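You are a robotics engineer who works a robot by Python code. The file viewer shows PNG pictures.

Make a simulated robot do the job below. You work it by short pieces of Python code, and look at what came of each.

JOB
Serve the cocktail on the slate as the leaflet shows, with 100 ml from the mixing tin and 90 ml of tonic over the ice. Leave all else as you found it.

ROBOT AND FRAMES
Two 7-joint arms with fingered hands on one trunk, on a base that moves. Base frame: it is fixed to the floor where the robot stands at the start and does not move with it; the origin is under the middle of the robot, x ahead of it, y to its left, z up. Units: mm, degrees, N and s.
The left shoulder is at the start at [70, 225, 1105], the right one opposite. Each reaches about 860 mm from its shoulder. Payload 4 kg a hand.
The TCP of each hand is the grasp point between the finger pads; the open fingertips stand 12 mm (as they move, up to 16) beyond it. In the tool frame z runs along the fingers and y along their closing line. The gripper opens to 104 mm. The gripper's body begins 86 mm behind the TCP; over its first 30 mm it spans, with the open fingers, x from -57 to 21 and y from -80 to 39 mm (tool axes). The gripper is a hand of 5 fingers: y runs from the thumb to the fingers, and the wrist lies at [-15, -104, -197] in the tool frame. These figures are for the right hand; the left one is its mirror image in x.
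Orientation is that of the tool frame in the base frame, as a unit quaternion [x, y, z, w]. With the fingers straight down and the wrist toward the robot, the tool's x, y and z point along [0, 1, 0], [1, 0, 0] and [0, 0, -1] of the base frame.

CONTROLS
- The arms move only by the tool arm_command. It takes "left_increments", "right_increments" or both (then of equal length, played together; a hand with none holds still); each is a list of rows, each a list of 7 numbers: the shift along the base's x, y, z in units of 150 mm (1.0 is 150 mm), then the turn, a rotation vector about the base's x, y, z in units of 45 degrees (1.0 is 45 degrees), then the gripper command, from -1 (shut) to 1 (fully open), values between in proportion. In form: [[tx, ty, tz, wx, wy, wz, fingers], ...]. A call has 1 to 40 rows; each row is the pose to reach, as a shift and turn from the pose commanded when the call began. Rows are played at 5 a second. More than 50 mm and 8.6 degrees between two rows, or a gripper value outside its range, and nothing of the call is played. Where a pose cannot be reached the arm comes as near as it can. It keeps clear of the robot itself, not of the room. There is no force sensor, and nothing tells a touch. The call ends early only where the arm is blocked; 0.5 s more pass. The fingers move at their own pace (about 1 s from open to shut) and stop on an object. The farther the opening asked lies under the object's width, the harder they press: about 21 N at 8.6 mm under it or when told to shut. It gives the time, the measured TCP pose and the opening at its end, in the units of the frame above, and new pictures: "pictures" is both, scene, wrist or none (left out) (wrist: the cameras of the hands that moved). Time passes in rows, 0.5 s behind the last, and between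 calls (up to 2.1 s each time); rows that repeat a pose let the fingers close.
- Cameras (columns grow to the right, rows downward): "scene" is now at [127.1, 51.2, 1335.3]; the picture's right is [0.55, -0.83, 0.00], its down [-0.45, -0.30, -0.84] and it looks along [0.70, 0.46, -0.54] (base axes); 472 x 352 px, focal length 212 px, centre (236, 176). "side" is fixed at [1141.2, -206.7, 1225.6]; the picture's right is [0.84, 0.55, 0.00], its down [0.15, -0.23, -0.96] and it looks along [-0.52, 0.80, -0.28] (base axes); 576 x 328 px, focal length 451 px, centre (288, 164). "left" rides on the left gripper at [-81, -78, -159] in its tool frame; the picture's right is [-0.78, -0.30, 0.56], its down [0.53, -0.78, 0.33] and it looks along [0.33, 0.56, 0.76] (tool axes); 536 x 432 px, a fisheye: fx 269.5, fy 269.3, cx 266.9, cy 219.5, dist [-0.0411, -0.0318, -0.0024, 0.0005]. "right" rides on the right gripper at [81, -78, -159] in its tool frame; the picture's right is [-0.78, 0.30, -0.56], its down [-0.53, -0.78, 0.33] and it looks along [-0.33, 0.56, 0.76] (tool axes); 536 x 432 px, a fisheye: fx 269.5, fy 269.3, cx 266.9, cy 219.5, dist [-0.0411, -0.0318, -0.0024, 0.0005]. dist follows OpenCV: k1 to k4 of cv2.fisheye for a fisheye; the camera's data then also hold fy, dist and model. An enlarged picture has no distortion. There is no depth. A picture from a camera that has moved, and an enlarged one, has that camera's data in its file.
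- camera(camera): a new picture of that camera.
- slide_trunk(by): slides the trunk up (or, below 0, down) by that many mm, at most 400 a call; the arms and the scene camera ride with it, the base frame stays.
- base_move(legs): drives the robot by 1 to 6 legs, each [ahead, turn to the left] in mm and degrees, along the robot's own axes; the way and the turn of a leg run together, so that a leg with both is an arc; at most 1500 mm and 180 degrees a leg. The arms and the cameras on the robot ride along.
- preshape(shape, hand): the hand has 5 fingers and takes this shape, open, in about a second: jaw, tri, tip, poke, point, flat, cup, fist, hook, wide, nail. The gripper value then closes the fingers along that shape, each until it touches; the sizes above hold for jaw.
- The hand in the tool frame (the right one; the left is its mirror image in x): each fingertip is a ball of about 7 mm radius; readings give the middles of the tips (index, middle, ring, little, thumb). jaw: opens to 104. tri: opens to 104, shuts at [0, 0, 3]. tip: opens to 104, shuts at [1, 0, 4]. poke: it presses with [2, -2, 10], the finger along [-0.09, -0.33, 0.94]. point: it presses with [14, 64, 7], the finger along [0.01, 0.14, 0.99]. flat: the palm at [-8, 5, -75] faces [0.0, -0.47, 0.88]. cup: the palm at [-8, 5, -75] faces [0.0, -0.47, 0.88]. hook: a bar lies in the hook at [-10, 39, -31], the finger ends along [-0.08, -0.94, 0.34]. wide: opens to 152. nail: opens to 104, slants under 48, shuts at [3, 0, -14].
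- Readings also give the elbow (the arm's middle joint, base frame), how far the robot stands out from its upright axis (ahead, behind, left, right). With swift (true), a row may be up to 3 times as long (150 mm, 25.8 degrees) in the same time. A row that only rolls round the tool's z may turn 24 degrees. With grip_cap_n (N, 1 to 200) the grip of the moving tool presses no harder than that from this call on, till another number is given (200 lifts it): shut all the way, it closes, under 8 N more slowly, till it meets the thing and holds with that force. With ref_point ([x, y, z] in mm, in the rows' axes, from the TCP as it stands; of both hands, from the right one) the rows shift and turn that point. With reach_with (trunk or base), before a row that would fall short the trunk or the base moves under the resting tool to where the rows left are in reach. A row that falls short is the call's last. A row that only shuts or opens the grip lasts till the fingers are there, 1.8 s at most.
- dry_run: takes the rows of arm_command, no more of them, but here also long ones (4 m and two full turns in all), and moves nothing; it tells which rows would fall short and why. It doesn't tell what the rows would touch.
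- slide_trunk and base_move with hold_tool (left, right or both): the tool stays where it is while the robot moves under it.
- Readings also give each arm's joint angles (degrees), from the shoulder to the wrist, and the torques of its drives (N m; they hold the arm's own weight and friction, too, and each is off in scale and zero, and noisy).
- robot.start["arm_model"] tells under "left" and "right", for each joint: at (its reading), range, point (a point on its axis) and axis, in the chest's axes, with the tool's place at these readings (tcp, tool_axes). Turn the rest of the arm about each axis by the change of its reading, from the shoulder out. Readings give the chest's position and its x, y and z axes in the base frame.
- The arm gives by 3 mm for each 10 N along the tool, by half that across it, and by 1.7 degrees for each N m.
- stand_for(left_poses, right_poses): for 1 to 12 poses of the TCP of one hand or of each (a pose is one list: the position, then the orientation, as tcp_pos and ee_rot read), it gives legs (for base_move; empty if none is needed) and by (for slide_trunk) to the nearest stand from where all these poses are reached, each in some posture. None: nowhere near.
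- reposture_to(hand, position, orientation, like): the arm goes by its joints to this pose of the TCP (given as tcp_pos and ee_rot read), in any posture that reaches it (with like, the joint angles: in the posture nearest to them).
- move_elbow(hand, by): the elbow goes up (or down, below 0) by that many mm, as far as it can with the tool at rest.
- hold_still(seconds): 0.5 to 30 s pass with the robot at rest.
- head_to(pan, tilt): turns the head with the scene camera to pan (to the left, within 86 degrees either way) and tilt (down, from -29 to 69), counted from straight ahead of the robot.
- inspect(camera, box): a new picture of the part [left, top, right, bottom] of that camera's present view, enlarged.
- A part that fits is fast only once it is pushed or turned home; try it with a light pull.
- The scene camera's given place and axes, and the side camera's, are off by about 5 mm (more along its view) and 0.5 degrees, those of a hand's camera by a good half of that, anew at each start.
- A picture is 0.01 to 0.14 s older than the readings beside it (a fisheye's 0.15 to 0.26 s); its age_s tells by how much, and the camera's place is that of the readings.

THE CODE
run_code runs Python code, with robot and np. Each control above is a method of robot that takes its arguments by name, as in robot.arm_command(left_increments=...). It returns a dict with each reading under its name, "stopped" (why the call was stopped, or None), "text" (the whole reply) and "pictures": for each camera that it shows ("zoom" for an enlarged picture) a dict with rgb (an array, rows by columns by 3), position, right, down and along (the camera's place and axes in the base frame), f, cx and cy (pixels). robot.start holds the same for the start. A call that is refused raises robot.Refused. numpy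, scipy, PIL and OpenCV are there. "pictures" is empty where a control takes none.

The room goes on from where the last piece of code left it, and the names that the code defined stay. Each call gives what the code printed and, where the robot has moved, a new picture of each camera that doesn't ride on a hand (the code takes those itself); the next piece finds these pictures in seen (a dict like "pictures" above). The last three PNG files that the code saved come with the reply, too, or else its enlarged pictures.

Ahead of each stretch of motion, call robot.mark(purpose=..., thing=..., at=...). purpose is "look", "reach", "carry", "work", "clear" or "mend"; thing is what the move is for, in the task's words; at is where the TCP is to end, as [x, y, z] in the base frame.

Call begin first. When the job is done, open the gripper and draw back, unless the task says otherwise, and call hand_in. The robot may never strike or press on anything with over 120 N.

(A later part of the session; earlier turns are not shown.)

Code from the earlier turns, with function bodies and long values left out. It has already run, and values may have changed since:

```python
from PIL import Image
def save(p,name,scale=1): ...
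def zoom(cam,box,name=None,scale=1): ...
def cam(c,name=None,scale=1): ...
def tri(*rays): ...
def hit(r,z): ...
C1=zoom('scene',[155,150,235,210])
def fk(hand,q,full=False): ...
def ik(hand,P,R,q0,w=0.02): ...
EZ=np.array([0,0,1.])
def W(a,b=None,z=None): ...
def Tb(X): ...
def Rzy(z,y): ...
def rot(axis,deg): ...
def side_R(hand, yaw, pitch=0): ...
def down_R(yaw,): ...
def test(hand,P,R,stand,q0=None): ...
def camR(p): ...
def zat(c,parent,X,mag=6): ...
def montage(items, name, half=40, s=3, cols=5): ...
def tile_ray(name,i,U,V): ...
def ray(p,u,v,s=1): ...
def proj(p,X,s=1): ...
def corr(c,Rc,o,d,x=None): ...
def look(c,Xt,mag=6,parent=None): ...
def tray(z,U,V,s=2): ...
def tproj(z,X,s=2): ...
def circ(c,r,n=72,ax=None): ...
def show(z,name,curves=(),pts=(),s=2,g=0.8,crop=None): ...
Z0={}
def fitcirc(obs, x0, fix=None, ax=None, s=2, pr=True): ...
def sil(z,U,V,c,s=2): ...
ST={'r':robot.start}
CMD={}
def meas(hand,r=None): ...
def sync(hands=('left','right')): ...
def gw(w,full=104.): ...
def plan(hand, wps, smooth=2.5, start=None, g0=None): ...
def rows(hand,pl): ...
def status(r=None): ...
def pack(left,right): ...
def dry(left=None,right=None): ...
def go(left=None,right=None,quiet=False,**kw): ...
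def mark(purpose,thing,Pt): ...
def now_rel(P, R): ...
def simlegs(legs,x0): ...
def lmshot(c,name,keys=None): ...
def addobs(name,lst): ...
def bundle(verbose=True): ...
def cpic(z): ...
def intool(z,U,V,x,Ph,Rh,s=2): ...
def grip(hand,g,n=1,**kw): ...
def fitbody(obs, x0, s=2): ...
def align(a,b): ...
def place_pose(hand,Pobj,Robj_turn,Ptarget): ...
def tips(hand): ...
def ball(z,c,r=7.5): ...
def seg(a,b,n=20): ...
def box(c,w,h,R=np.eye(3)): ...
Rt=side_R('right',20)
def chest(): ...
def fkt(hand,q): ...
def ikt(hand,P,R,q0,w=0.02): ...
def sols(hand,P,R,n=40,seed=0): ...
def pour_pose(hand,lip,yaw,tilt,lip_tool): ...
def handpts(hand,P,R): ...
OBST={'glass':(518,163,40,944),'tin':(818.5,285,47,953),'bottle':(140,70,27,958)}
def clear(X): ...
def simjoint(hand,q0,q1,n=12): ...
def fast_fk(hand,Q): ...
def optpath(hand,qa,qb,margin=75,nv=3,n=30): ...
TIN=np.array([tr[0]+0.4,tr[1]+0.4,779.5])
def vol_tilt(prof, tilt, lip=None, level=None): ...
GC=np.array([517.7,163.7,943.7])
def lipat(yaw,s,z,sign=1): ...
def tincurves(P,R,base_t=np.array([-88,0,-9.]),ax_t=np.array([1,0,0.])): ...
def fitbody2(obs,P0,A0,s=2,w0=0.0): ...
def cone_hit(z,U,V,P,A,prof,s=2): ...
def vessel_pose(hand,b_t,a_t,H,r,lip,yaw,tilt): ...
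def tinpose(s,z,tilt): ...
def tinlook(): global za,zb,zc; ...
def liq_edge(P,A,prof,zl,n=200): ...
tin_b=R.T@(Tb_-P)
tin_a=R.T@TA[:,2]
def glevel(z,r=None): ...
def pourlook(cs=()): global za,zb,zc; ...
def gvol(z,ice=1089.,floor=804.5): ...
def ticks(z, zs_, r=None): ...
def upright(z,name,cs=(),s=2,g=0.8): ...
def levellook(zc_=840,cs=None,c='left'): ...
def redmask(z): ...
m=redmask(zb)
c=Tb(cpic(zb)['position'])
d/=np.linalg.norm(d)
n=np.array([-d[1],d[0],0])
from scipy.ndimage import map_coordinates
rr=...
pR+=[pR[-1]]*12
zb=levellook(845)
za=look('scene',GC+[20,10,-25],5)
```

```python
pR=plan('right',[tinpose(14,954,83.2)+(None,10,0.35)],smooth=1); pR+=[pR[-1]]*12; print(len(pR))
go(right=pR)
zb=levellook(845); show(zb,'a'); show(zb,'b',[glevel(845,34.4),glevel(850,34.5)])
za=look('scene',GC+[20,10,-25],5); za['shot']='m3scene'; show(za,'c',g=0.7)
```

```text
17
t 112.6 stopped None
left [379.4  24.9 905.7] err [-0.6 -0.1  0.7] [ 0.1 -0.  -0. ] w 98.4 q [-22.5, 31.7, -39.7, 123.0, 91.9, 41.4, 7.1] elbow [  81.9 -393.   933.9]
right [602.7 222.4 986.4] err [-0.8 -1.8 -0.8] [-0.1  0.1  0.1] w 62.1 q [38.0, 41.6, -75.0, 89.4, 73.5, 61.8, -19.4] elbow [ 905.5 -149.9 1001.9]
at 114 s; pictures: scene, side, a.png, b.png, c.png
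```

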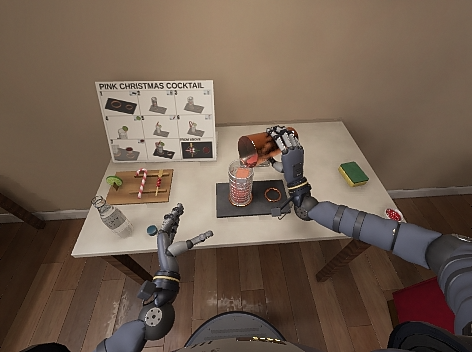

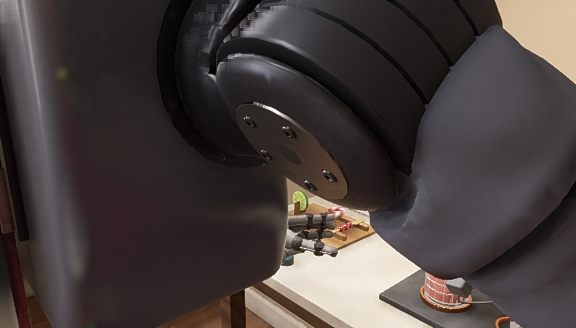

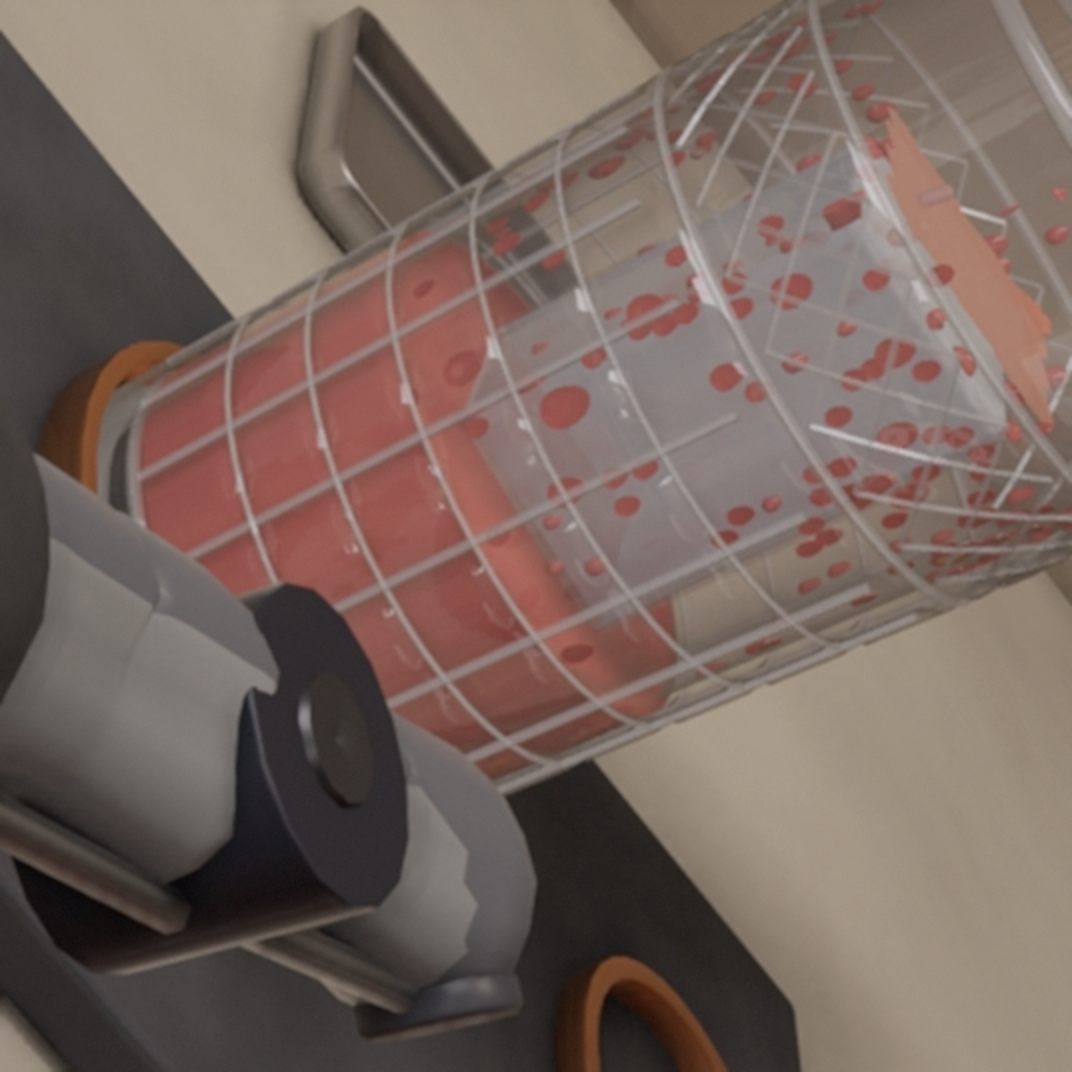

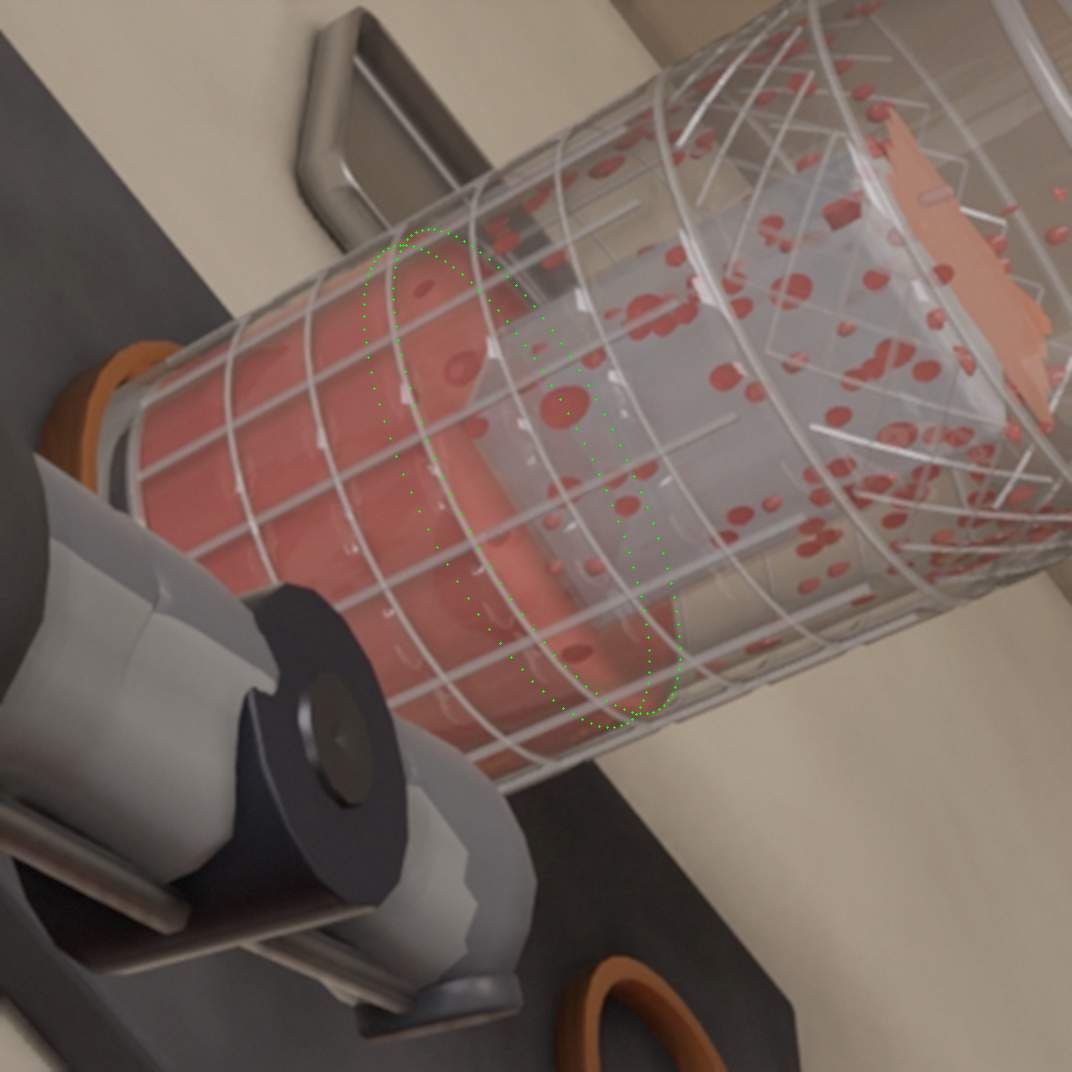

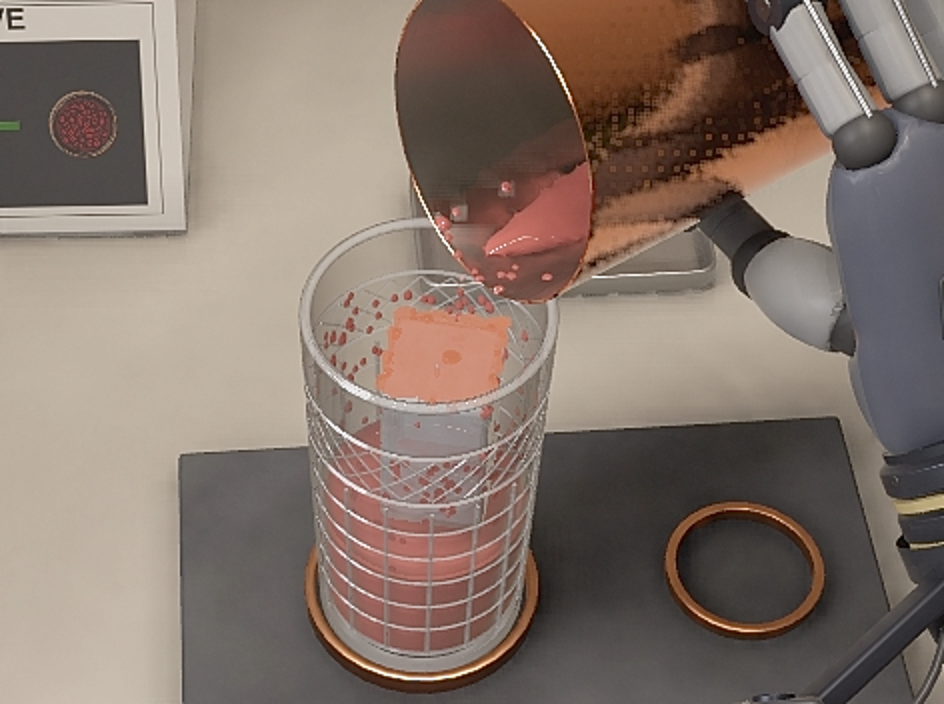

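```python
Rback=align(Rt@tin_a,EZ)@Rt; Pback=TIN-Rback@tin_b
mark('carry','mixing tin',Pback)
wps=[tinpose(14,958,74)+(None,12,4),tinpose(20,968,58)+(None,18,5.5),tinpose(45,982,40)+(None,24,6),
     (Pback+[-35,-10,42],rot([0,0,1],22)@rot([0,1,0],-6)@side_R('right',0),None,28,6),(Pback+[0,0,8],Rback,None,16,3)]
pR=plan('right',wps,smooth=3); print(len(pR))
d=dry(right=pR)
if 'short' not in d['text']: go(right=pR)
cs=[circ(TIN+[0,0,8+173.5],46),circ(TIN+[0,0,8+3.5],32.7)]
za=look('scene',TIN+[0,0,90],4); za['shot']='m3scene'; show(za,'a',cs)
zb=look('left',TIN+[0,0,90],5); zb['shot']='m3left'; show(zb,'b',cs)
zc=look('left',[GC[0],GC[1],845],6); zc['shot']='m3left'; show(zc,'c',[glevel(850,34.5)])
```

```text
21
every row is in reach
right fingertips at the last pose, as now bent (base frame): [[1360.0, 549.0, 883.0], [1358.0, 549.0, 866.0], [1358.0, 544.0, 849.0], [1358.0, 532.0, 835.0], [1277.0, 542.0, 876.0]]
t 119.2 stopped None
left [379.6  24.9 905.7] err [-0.4 -0.1  0.7] [ 0.1 -0.  -0. ] w 98.4 q [-22.5, 31.7, -39.7, 123.0, 91.9, 41.4, 7.2] elbow [  81.5 -390.8  933.6]
right [812.3 290.7 874.4] err [-1.2 -1.5 -0.6] [ 0.2 -0.   0.1] w 62.0 q [28.3, 43.0, -57.7, 79.6, 122.5, 50.5, 25.6] elbow [ 911.2 -182.9  988.3]
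at 119 s; pictures: scene, side, a.png, b.png, c.png
```

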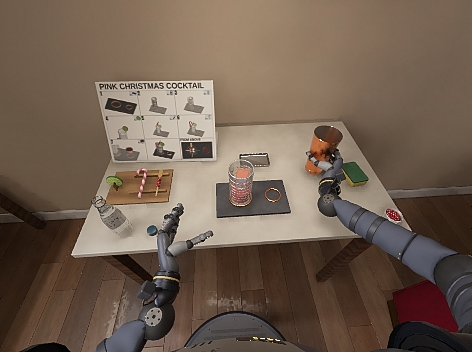

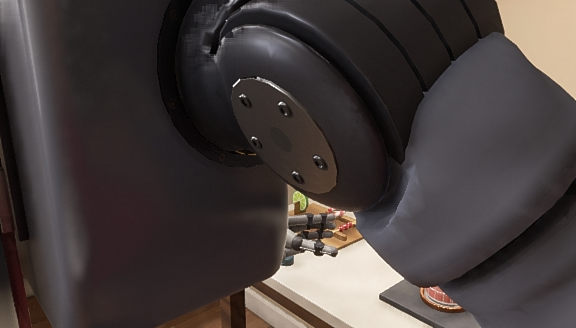

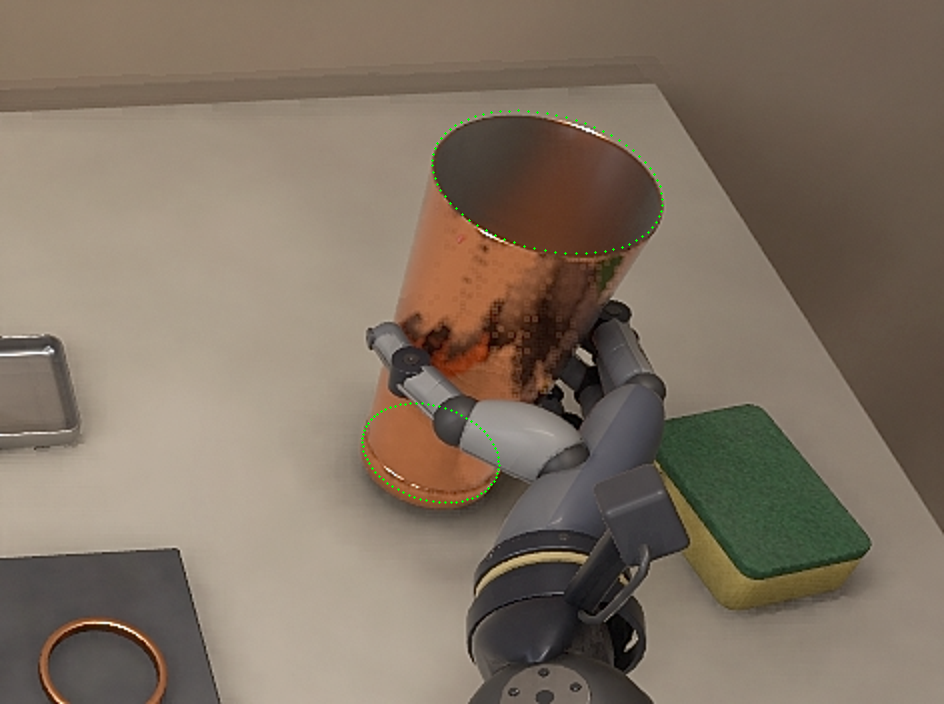

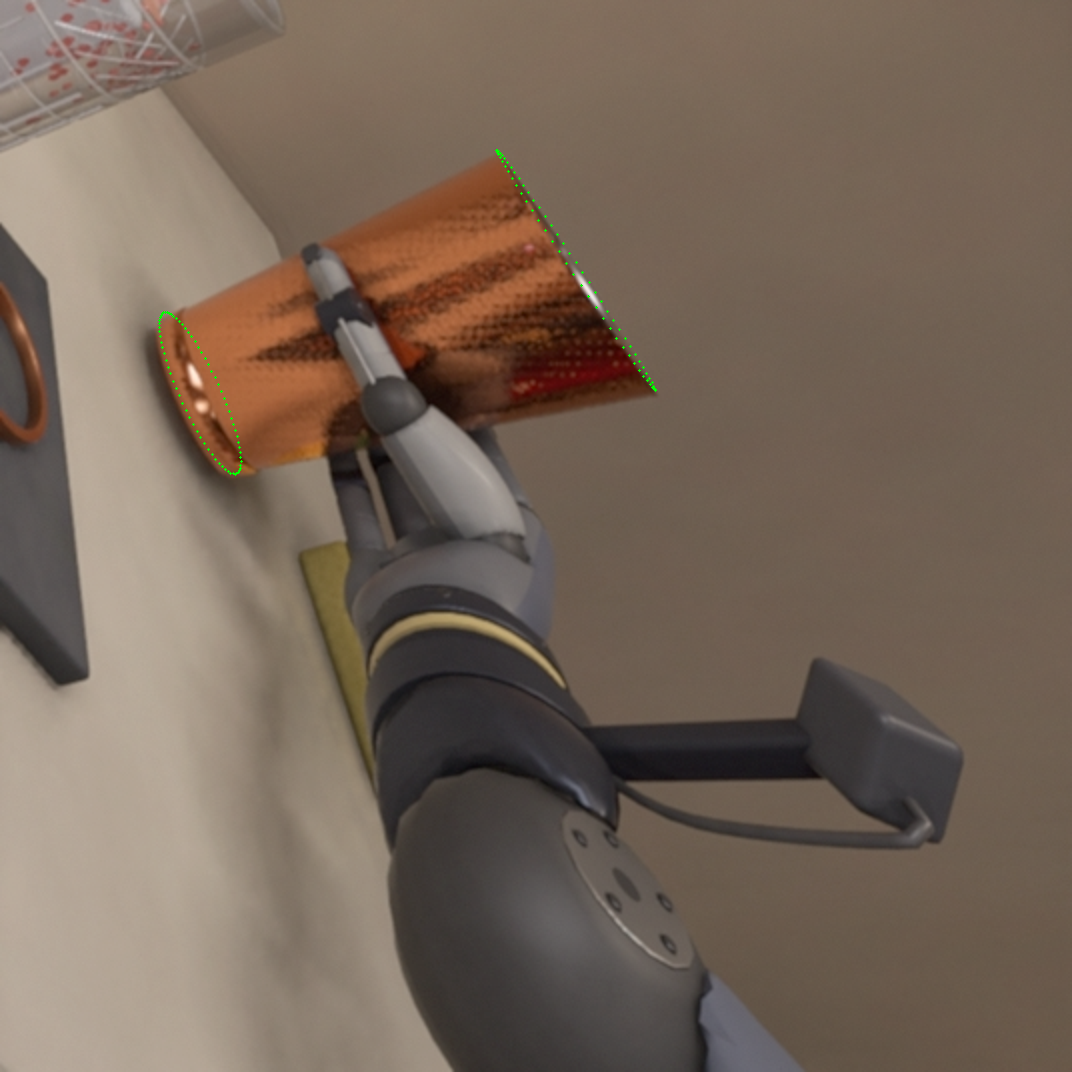

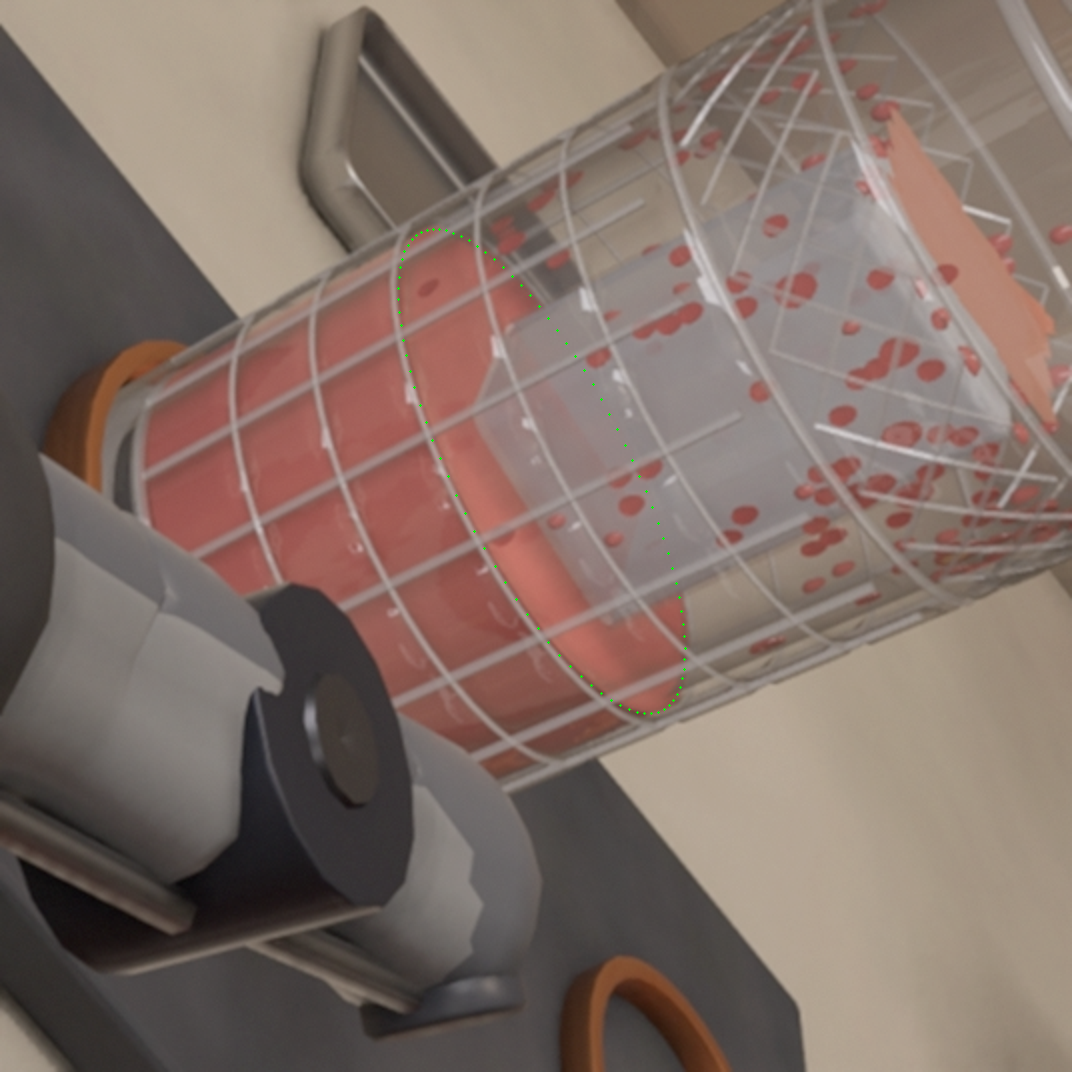

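```python
go(right=plan('right',[(Pback+[0,0,0.3],None,None,4)],smooth=1),quiet=True)
Pwr=np.array([705,45,912.]); Rwr=side_R('right',48)
mark('clear','mixing tin',Pwr)
P,R=CMD['right']; dz=Rt[:,2]
pR=[(P,R,1.0)]+plan('right',[(P-95*dz+[0,0,5],None,1,22),(Pwr,Rwr,1,34)],g0=1.0,smooth=3)
d=dry(right=pR)
if 'short' not in d['text']: go(right=pR)
cs=[circ(TIN+[0,0,173.5],46),circ(TIN+[0,0,3.5],32.7)]
za=look('scene',[680,230,850],2.5); za['shot']='m3scene'; show(za,'a',cs)
zbs=look('scene',[141,70,880],6); zbs['shot']='m3scene'; show(zbs,'b')
zbl=look('left',[141,70,880],3); zbl['shot']='m3left'; show(zbl,'c')
```

```text
every row is in reach
right fingertips at the last pose, as now bent (base frame): [[1181.0, 358.0, 919.0], [1180.0, 357.0, 902.0], [1181.0, 353.0, 885.0], [1187.0, 343.0, 871.0], [1112.0, 313.0, 914.0]]
t 124.9 stopped None
left [379.5  24.7 905.8] err [-0.5 -0.3  0.8] [ 0.1 -0.  -0. ] w 98.4 q [-22.5, 31.7, -39.7, 122.9, 91.8, 41.4, 7.2] elbow [  80.3 -390.3  935.7]
right [705.3  46.7 912.7] err [0.3 1.7 0.7] [ 0.2  0.3 -0. ] w 96.9 q [5.0, 69.4, -66.3, 120.7, 98.4, 57.3, 39.2] elbow [1000.3 -295.4 1068.4]
at 126 s; pictures: scene, side, a.png, b.png, c.png
```

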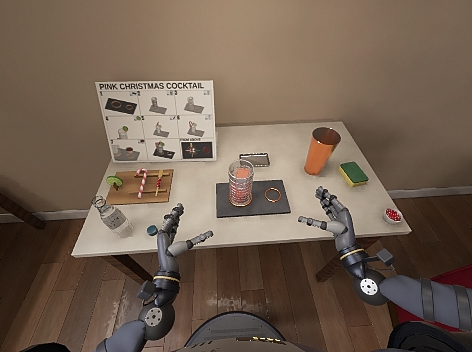

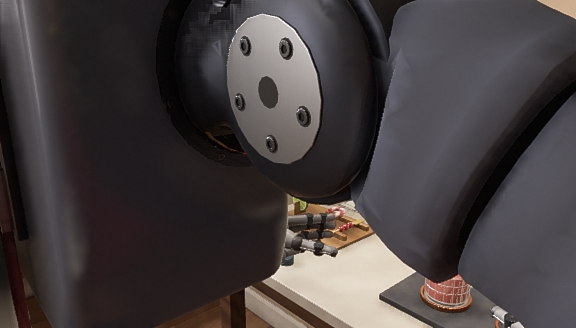

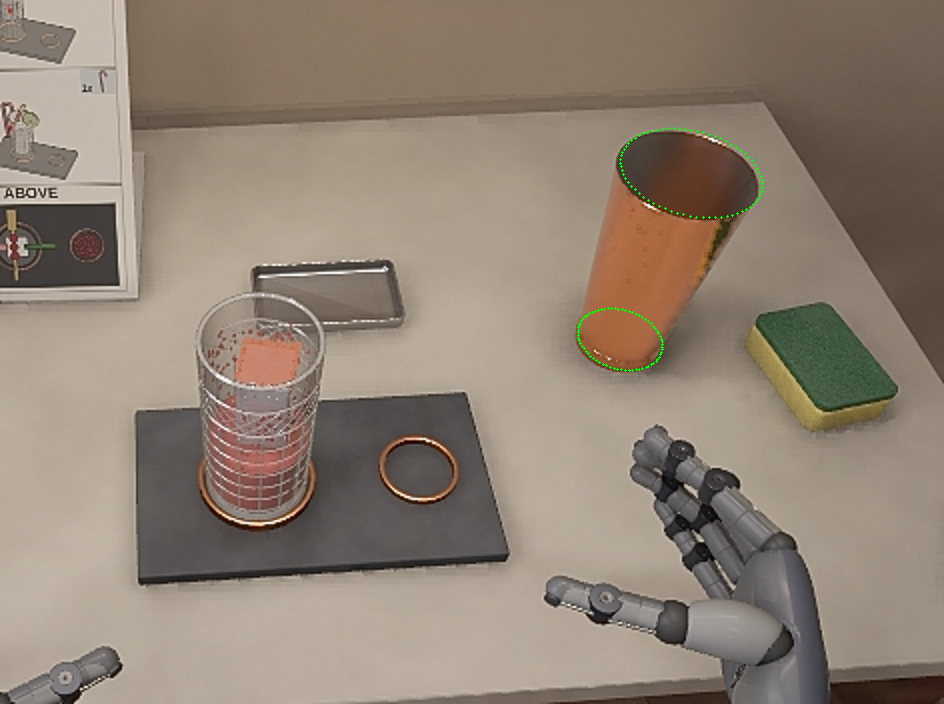

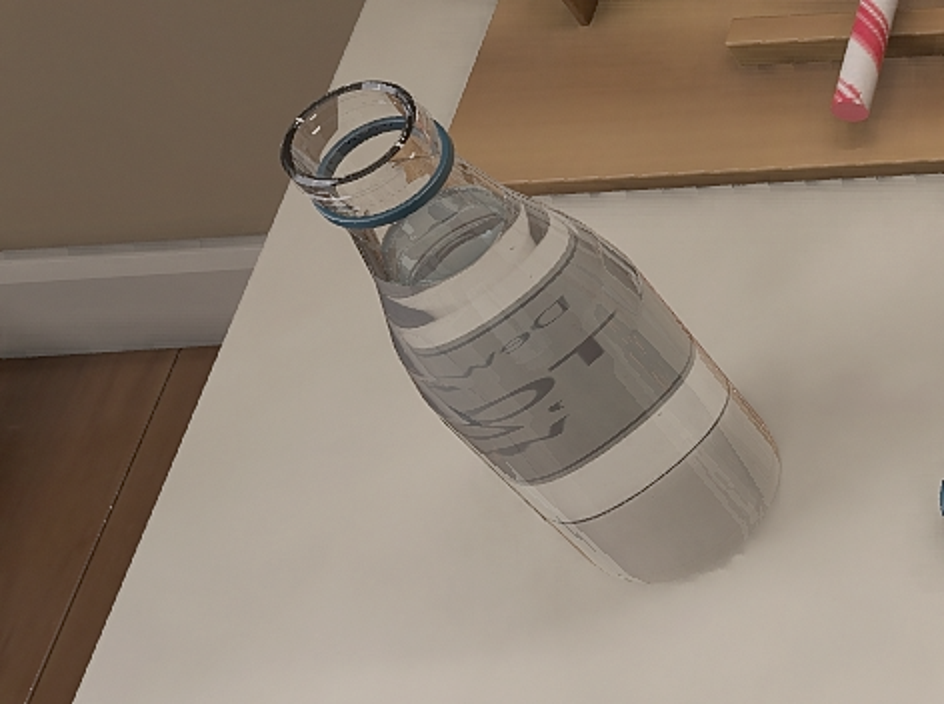

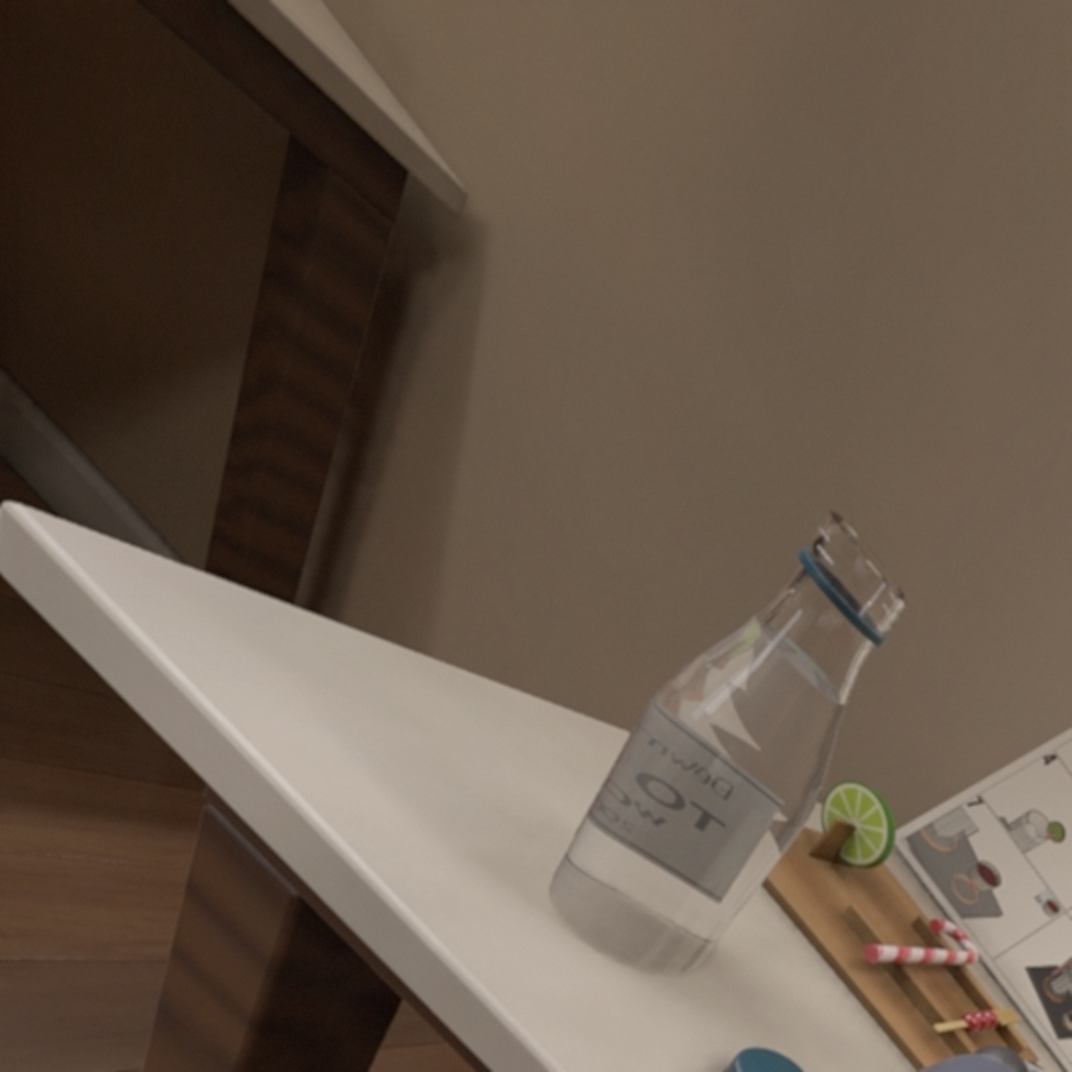

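```python
bt=fitcirc([(Z0['btop','side'],[(498,135),(540,112),(580,108),(630,116),(656,133),(620,153),(570,158),(525,152)]),(C1,[(556,158),(575,139),(600,133),(630,141),(645,157),(625,175),(598,180),(572,174)]),(zbs,[(279,155),(305,108),(372,80),(410,92),(416,125),(380,168),(320,187),(288,177)])],[141,70,958,13.7])
prof=[]
for zz_,L in ((Z0['btop','side'],[((498,140),(656,137)),((505,255),(647,252)),((501,290),(651,285)),((490,360),(668,358)),((470,430),(690,430)),((452,505),(712,505)),((441,575),(727,570)),((438,630),(732,625))]),(Z0['bbot','side'],[((432,360),(722,360)),((438,540),(725,535))])):
    for l,r_ in L:
        a,b=sil(zz_,*l,bt),sil(zz_,*r_,bt); prof.append(((a[0]+b[0])/2-779.5,(a[1]+b[1])/2))
prof=np.array(prof[::-1]); print(prof.T)
lev0=fitcirc([(Z0['btop','side'],[(492,360),(530,377),(580,381),(630,375),(666,358)])],[bt[0],bt[1],917,15],fix=[0,1])
BH=bt[2]-779.5
BOTP=(np.r_[5,prof[1:-1,0],BH],np.r_[23.4,prof[1:-1,1]-2.5,10.2])
print('full',vol_tilt(BOTP,0.01,level=lev0[2]-779.5)); print([(t,round(vol_tilt(BOTP,t))) for t in range(56,96,2)])
BOT=np.array([bt[0],bt[1],779.5])
Rbg=side_R('left',-18); dz=Rbg[:,2]; Pbg=BOT+[0,0,76]+9*dz
pL=plan('left',[(Pbg-105*dz+[45,-8,18],side_R('left',-24),1,34),(Pbg-70*dz+[0,0,2],Rbg,1,22),(Pbg,Rbg,1,18)],smooth=3)
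OBST['bottle']=(BOT[0],BOT[1],26,958)
print([clear(handpts('left',P,R))['bottle'] for P,R,g in pL]); d=dry(pL)
```

```text
[140.3  70.3 957.8  13.7] rms px 1.5
[[  2.7  37.8  87.3  97.6 110.3 124.2 137.4 150.5 156.7 177.5]
 [ 25.9  26.   25.9  25.2  22.8  19.2  15.5  13.   12.3  13.6]]
[140.3  70.3 917.9  15.6] rms px 0.0
full 202.94116693266534
[(56, 212), (58, 212), (60, 211), (62, 210), (64, 210), (66, 208), (68, 206), (70, 203), (72, 198), (74, 192), (76, 183), (78, 171), (80, 154), (82, 133), (84, 111), (86, 88), (88, 66), (90, 45), (92, 26), (94, 11)]
[151, 141, 117, 88, 63, 39, 27, 30, 38, 45, 38, 23, 7, 0, 0, 0, 0]
every row is in reach
left fingertips at the last pose, as now bent (base frame): [[569.0, 547.0, 863.0], [568.0, 548.0, 846.0], [566.0, 545.0, 829.0], [557.0, 528.0, 813.0], [666.0, 480.0, 856.0]]
at 128 s; pictures: scene, side
```

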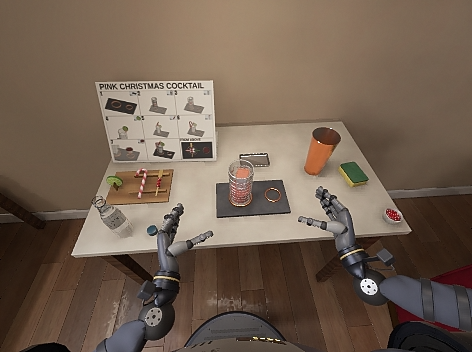

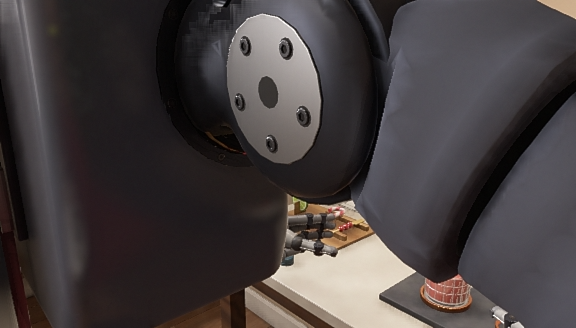

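```python
mark('reach','tonic',Pbg)
go(pL)
cs=[circ(BOT+[0,0,BH],13.7),circ(BOT+[0,0,76],26)]
za=look('scene',[141,50,870],3.5); za['shot']='m3scene'; show(za,'a',cs)
zb=look('left',[141,70,880],1.8); show(zb,'b',cs)
```

```text
t 132.0 stopped None
left [143.9  77.9 856.6] err [ 0.8 -0.9  1.1] [-0.  -0.2 -0.2] w 98.4 q [-25.1, 40.8, -22.2, 109.5, 98.6, 54.4, 26.0] elbow [  37.  -384.9  964.7]
right [705.5  46.9 912.8] err [0.5 1.9 0.8] [ 0.3  0.3 -0. ] w 96.9 q [5.0, 69.5, -66.2, 120.8, 98.5, 57.3, 39.1] elbow [1000.3 -295.4 1068.4]
at 133 s; pictures: scene, side, a.png, b.png
```

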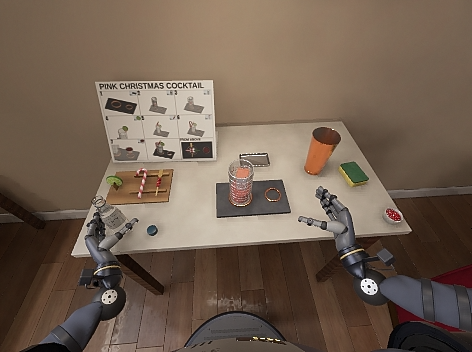

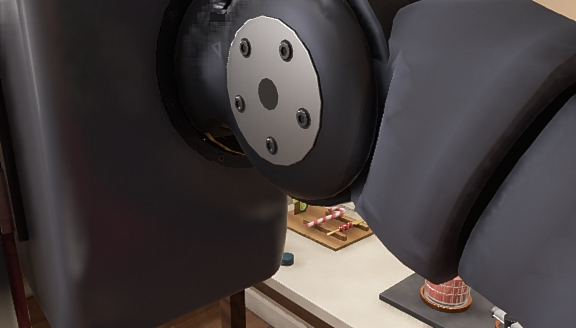

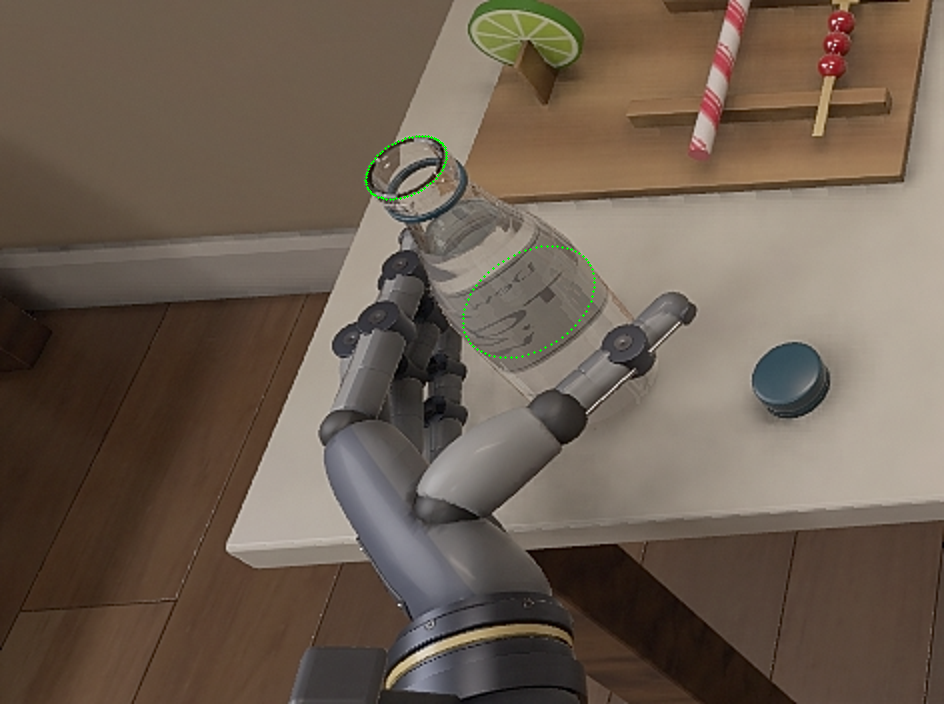

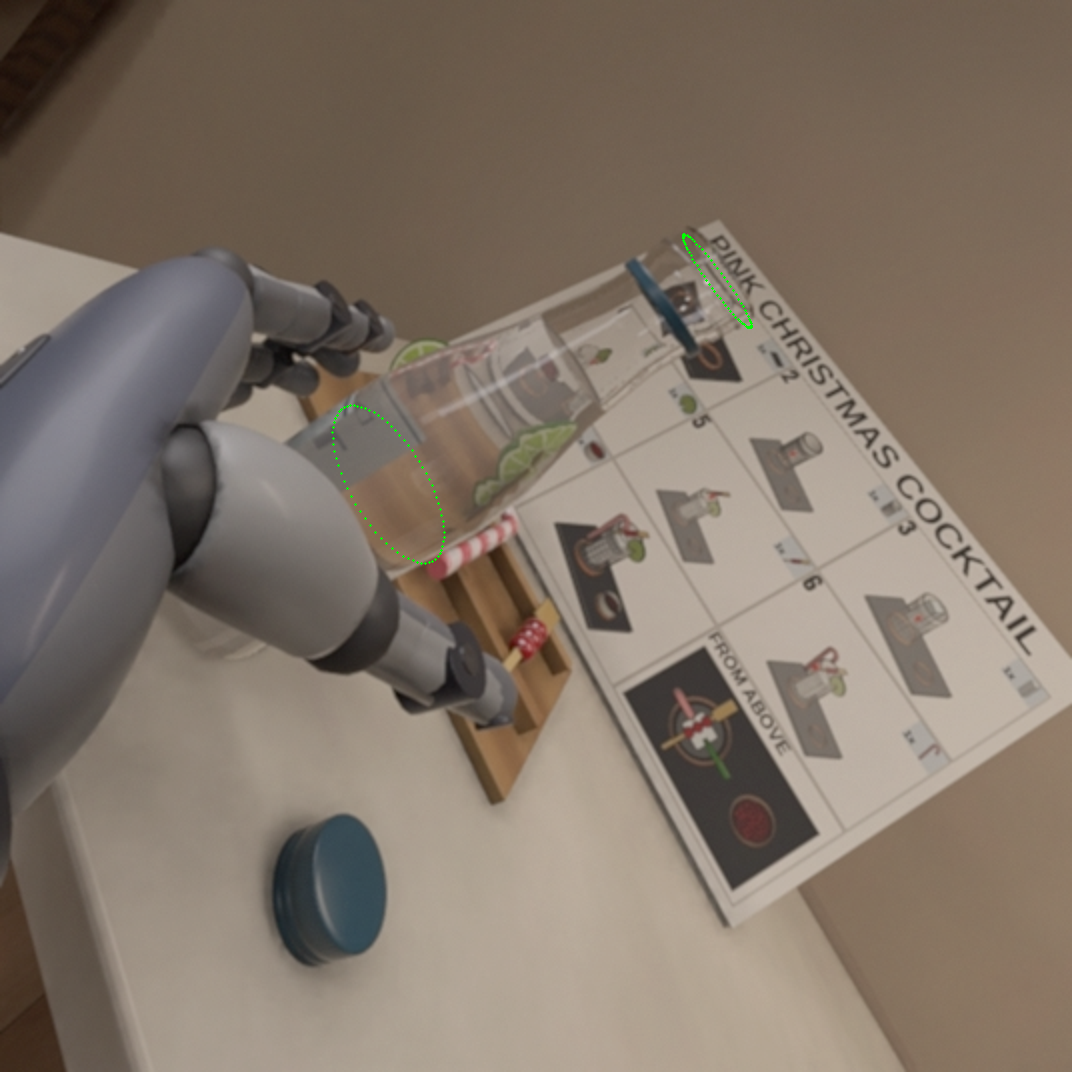

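```python
ZG={}
for k,X in (('lime',[80,240,820]),('cane',[175,240,805]),('pick',[228,240,805])):
    for c in('side','scene'):
        ZG[k,c]=look(c,X,6)
        if c=='scene': ZG[k,c]['shot']='m3scene'
ZB0=look('left',[141,70,905],3)
grip('left',gw(26),quiet=True); print(ST['r']['left_gripper_width'],ST['r']['left_fingertips'])
bot_b=np.array([76,0,-9.]); bot_a=np.array([-1,0,0.])
def botpose(s,z,tilt): return vessel_pose('left',bot_b,bot_a,BH,13.7,lipat(-30,s,z,-1),-30,tilt)
def botcurves(P,R):
    b=P+R@bot_b; a=R@bot_a; A=Rzy(a,[0.2,1,0.1]); return [circ(b+BH*a,13.7,36,A),circ(b+(BH-15.5)*a,14.4,36,A),circ(b+4*a,26,72,A)]
w=ST['r']['left_gripper_width']
if 36<w<54:
    P48,R48=botpose(42,980,48); print(P48)
    mark('carry','tonic',P48)
    pL=plan('left',[(Pbg+[0,0,45],None,None,14),(Pbg*0.45+P48*0.55+[0,-8,22],botpose(0,0,15)[1],None,28,4),(P48,R48,None,22,4.5)],smooth=3.5)
    d=dry(pL)
    if 'short' not in d['text']: go(pL)
    print(ST['r']['left_fingertips'])
    cs=botcurves(*CMD['left'])
    za=look('scene',P48+[20,-10,10],4.5); za['shot']='m3scene'; show(za,'a',cs)
    zb=look('right',P48+[20,-10,10],4); show(zb,'b',cs)
    zc=look('left',P48+[30,-15,25],2); show(zc,'c',cs)
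```

```text
36.4 [[-7.1, 24.6, 3.6], [10.5, 25.1, 3.8], [26.8, 26.8, 1.1], [42.2, 28.3, -12.0], [-1.8, -28.4, 2.6]]
[412.1 235.1 921.8]
every row is in reach
left fingertips at the last pose, as now bent (base frame): [[911.0, 602.0, 946.0], [902.0, 612.0, 934.0], [890.0, 619.0, 925.0], [873.0, 619.0, 915.0], [932.0, 580.0, 903.0]]
t 142.4 stopped None
left [412.8 232.7 923.5] err [ 0.8 -2.4  1.7] [ 0.2  0.  -0.1] w 22.5 q [15.9, 16.9, -46.8, 81.5, 68.9, 51.7, -3.6] elbow [ 166.8 -196.7  900.5]
right [705.4  46.8 912.8] err [0.4 1.8 0.8] [ 0.3  0.3 -0. ] w 96.9 q [5.0, 69.5, -66.2, 120.7, 98.5, 57.3, 39.1] elbow [1000.3 -295.4 1068.4]
[[-6.8, 13.9, 2.1], [11.0, 16.6, 2.0], [28.3, 19.9, -0.1], [43.0, 23.6, -11.7], [-1.7, -9.5, 0.7]]
at 144 s; pictures: scene, side, a.png, b.png, c.png
```

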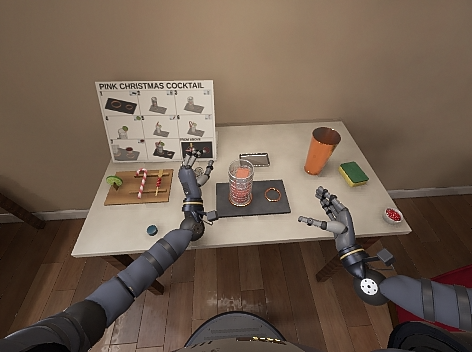

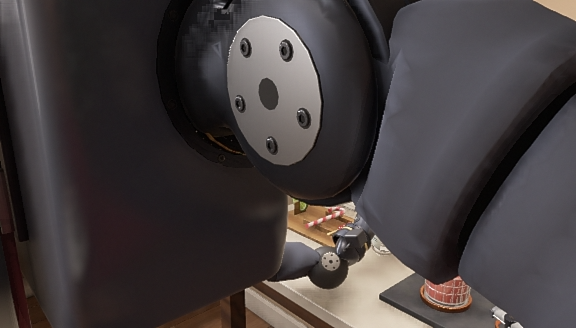

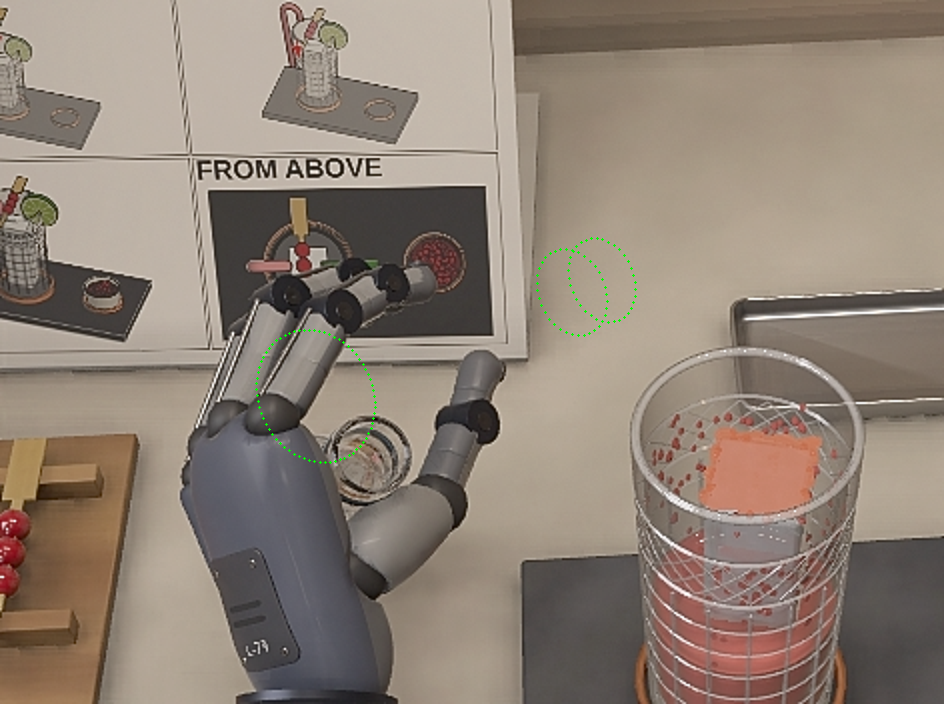

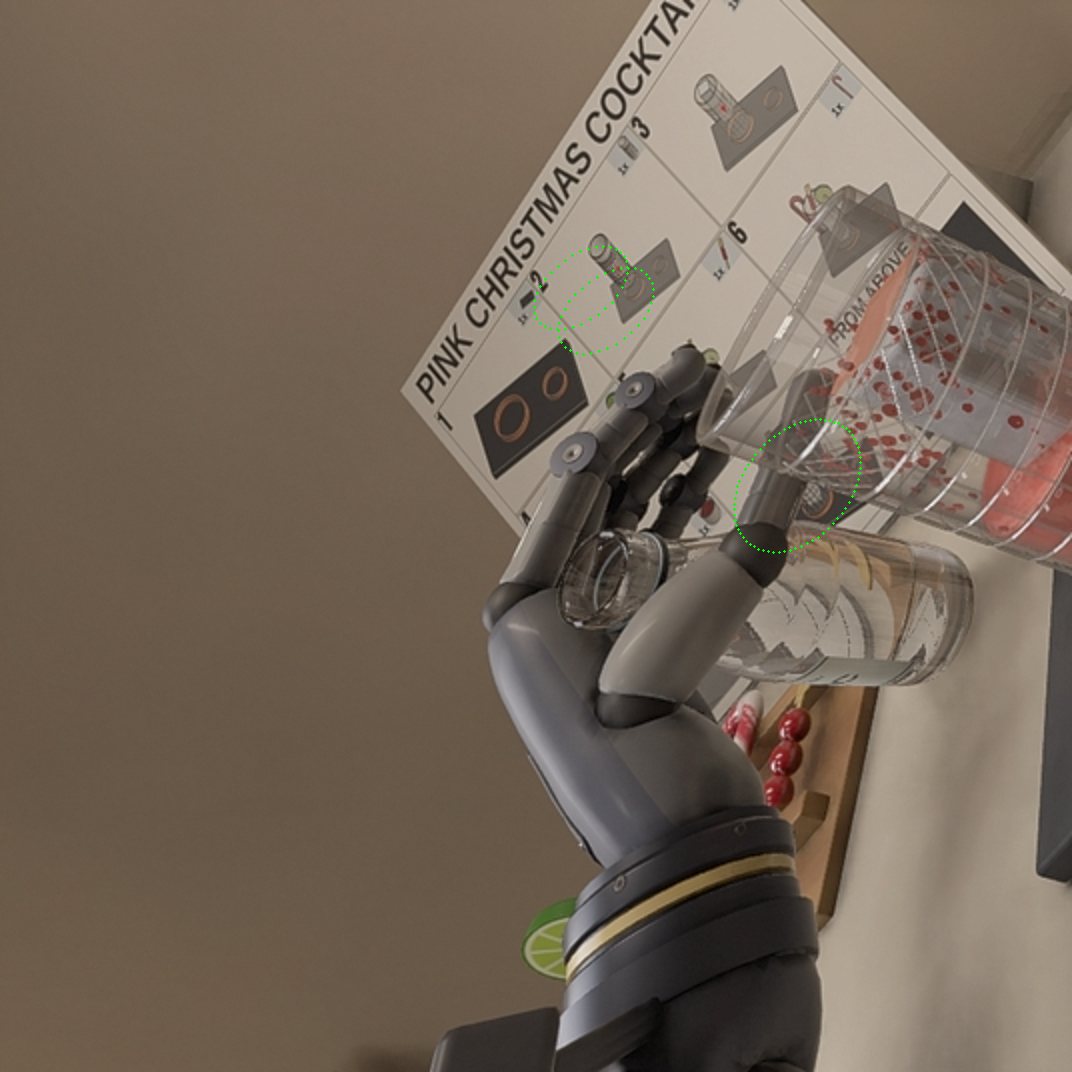

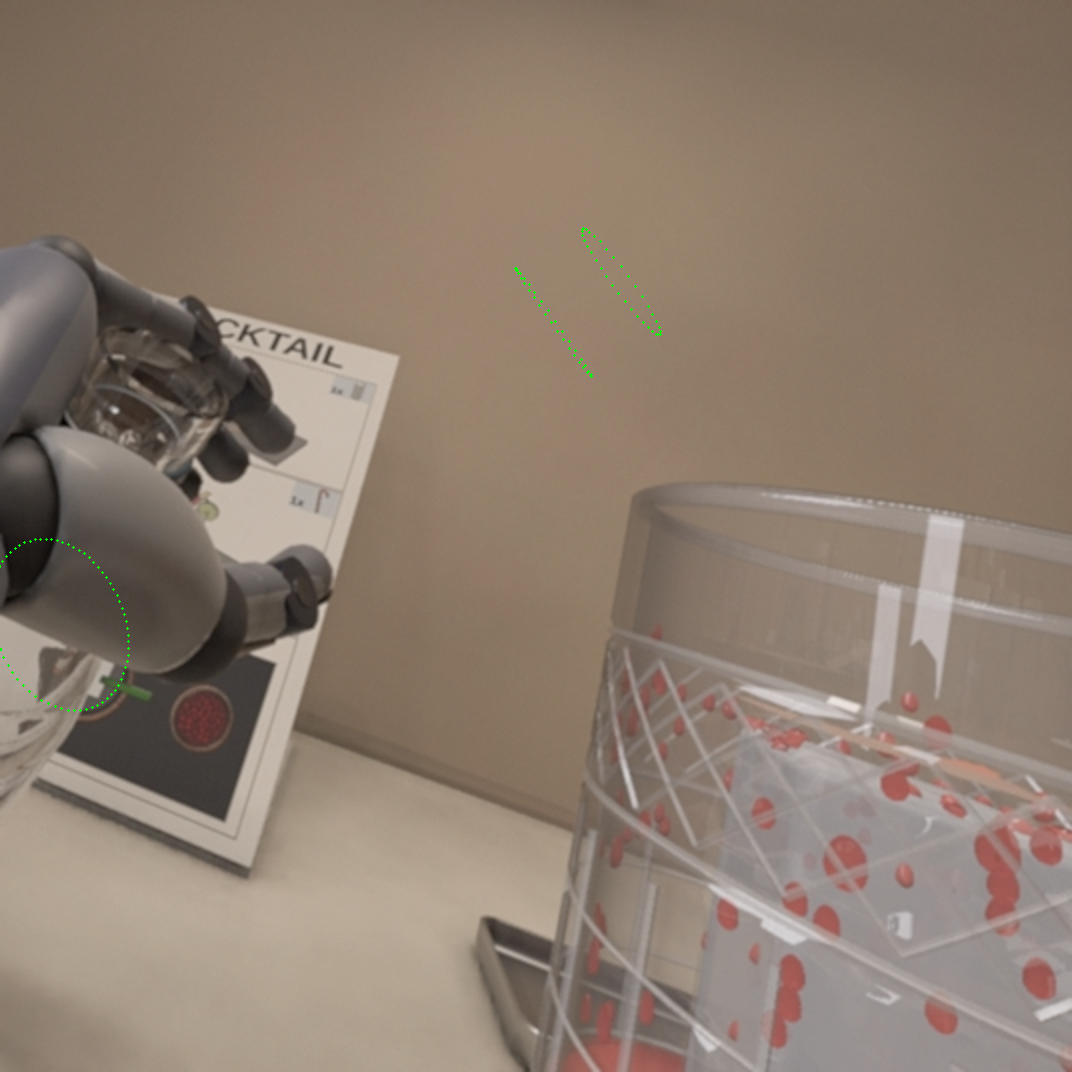

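```python
za=look('right',[370,200,870],3.5); show(za,'a')
zb=look('scene',[370,190,880],6); zb['shot']='m3scene'; show(zb,'b')
zc=look('side',[370,200,830],6); show(zc,'c')
```

```text
at 147 s; pictures: a.png, b.png, c.png
```

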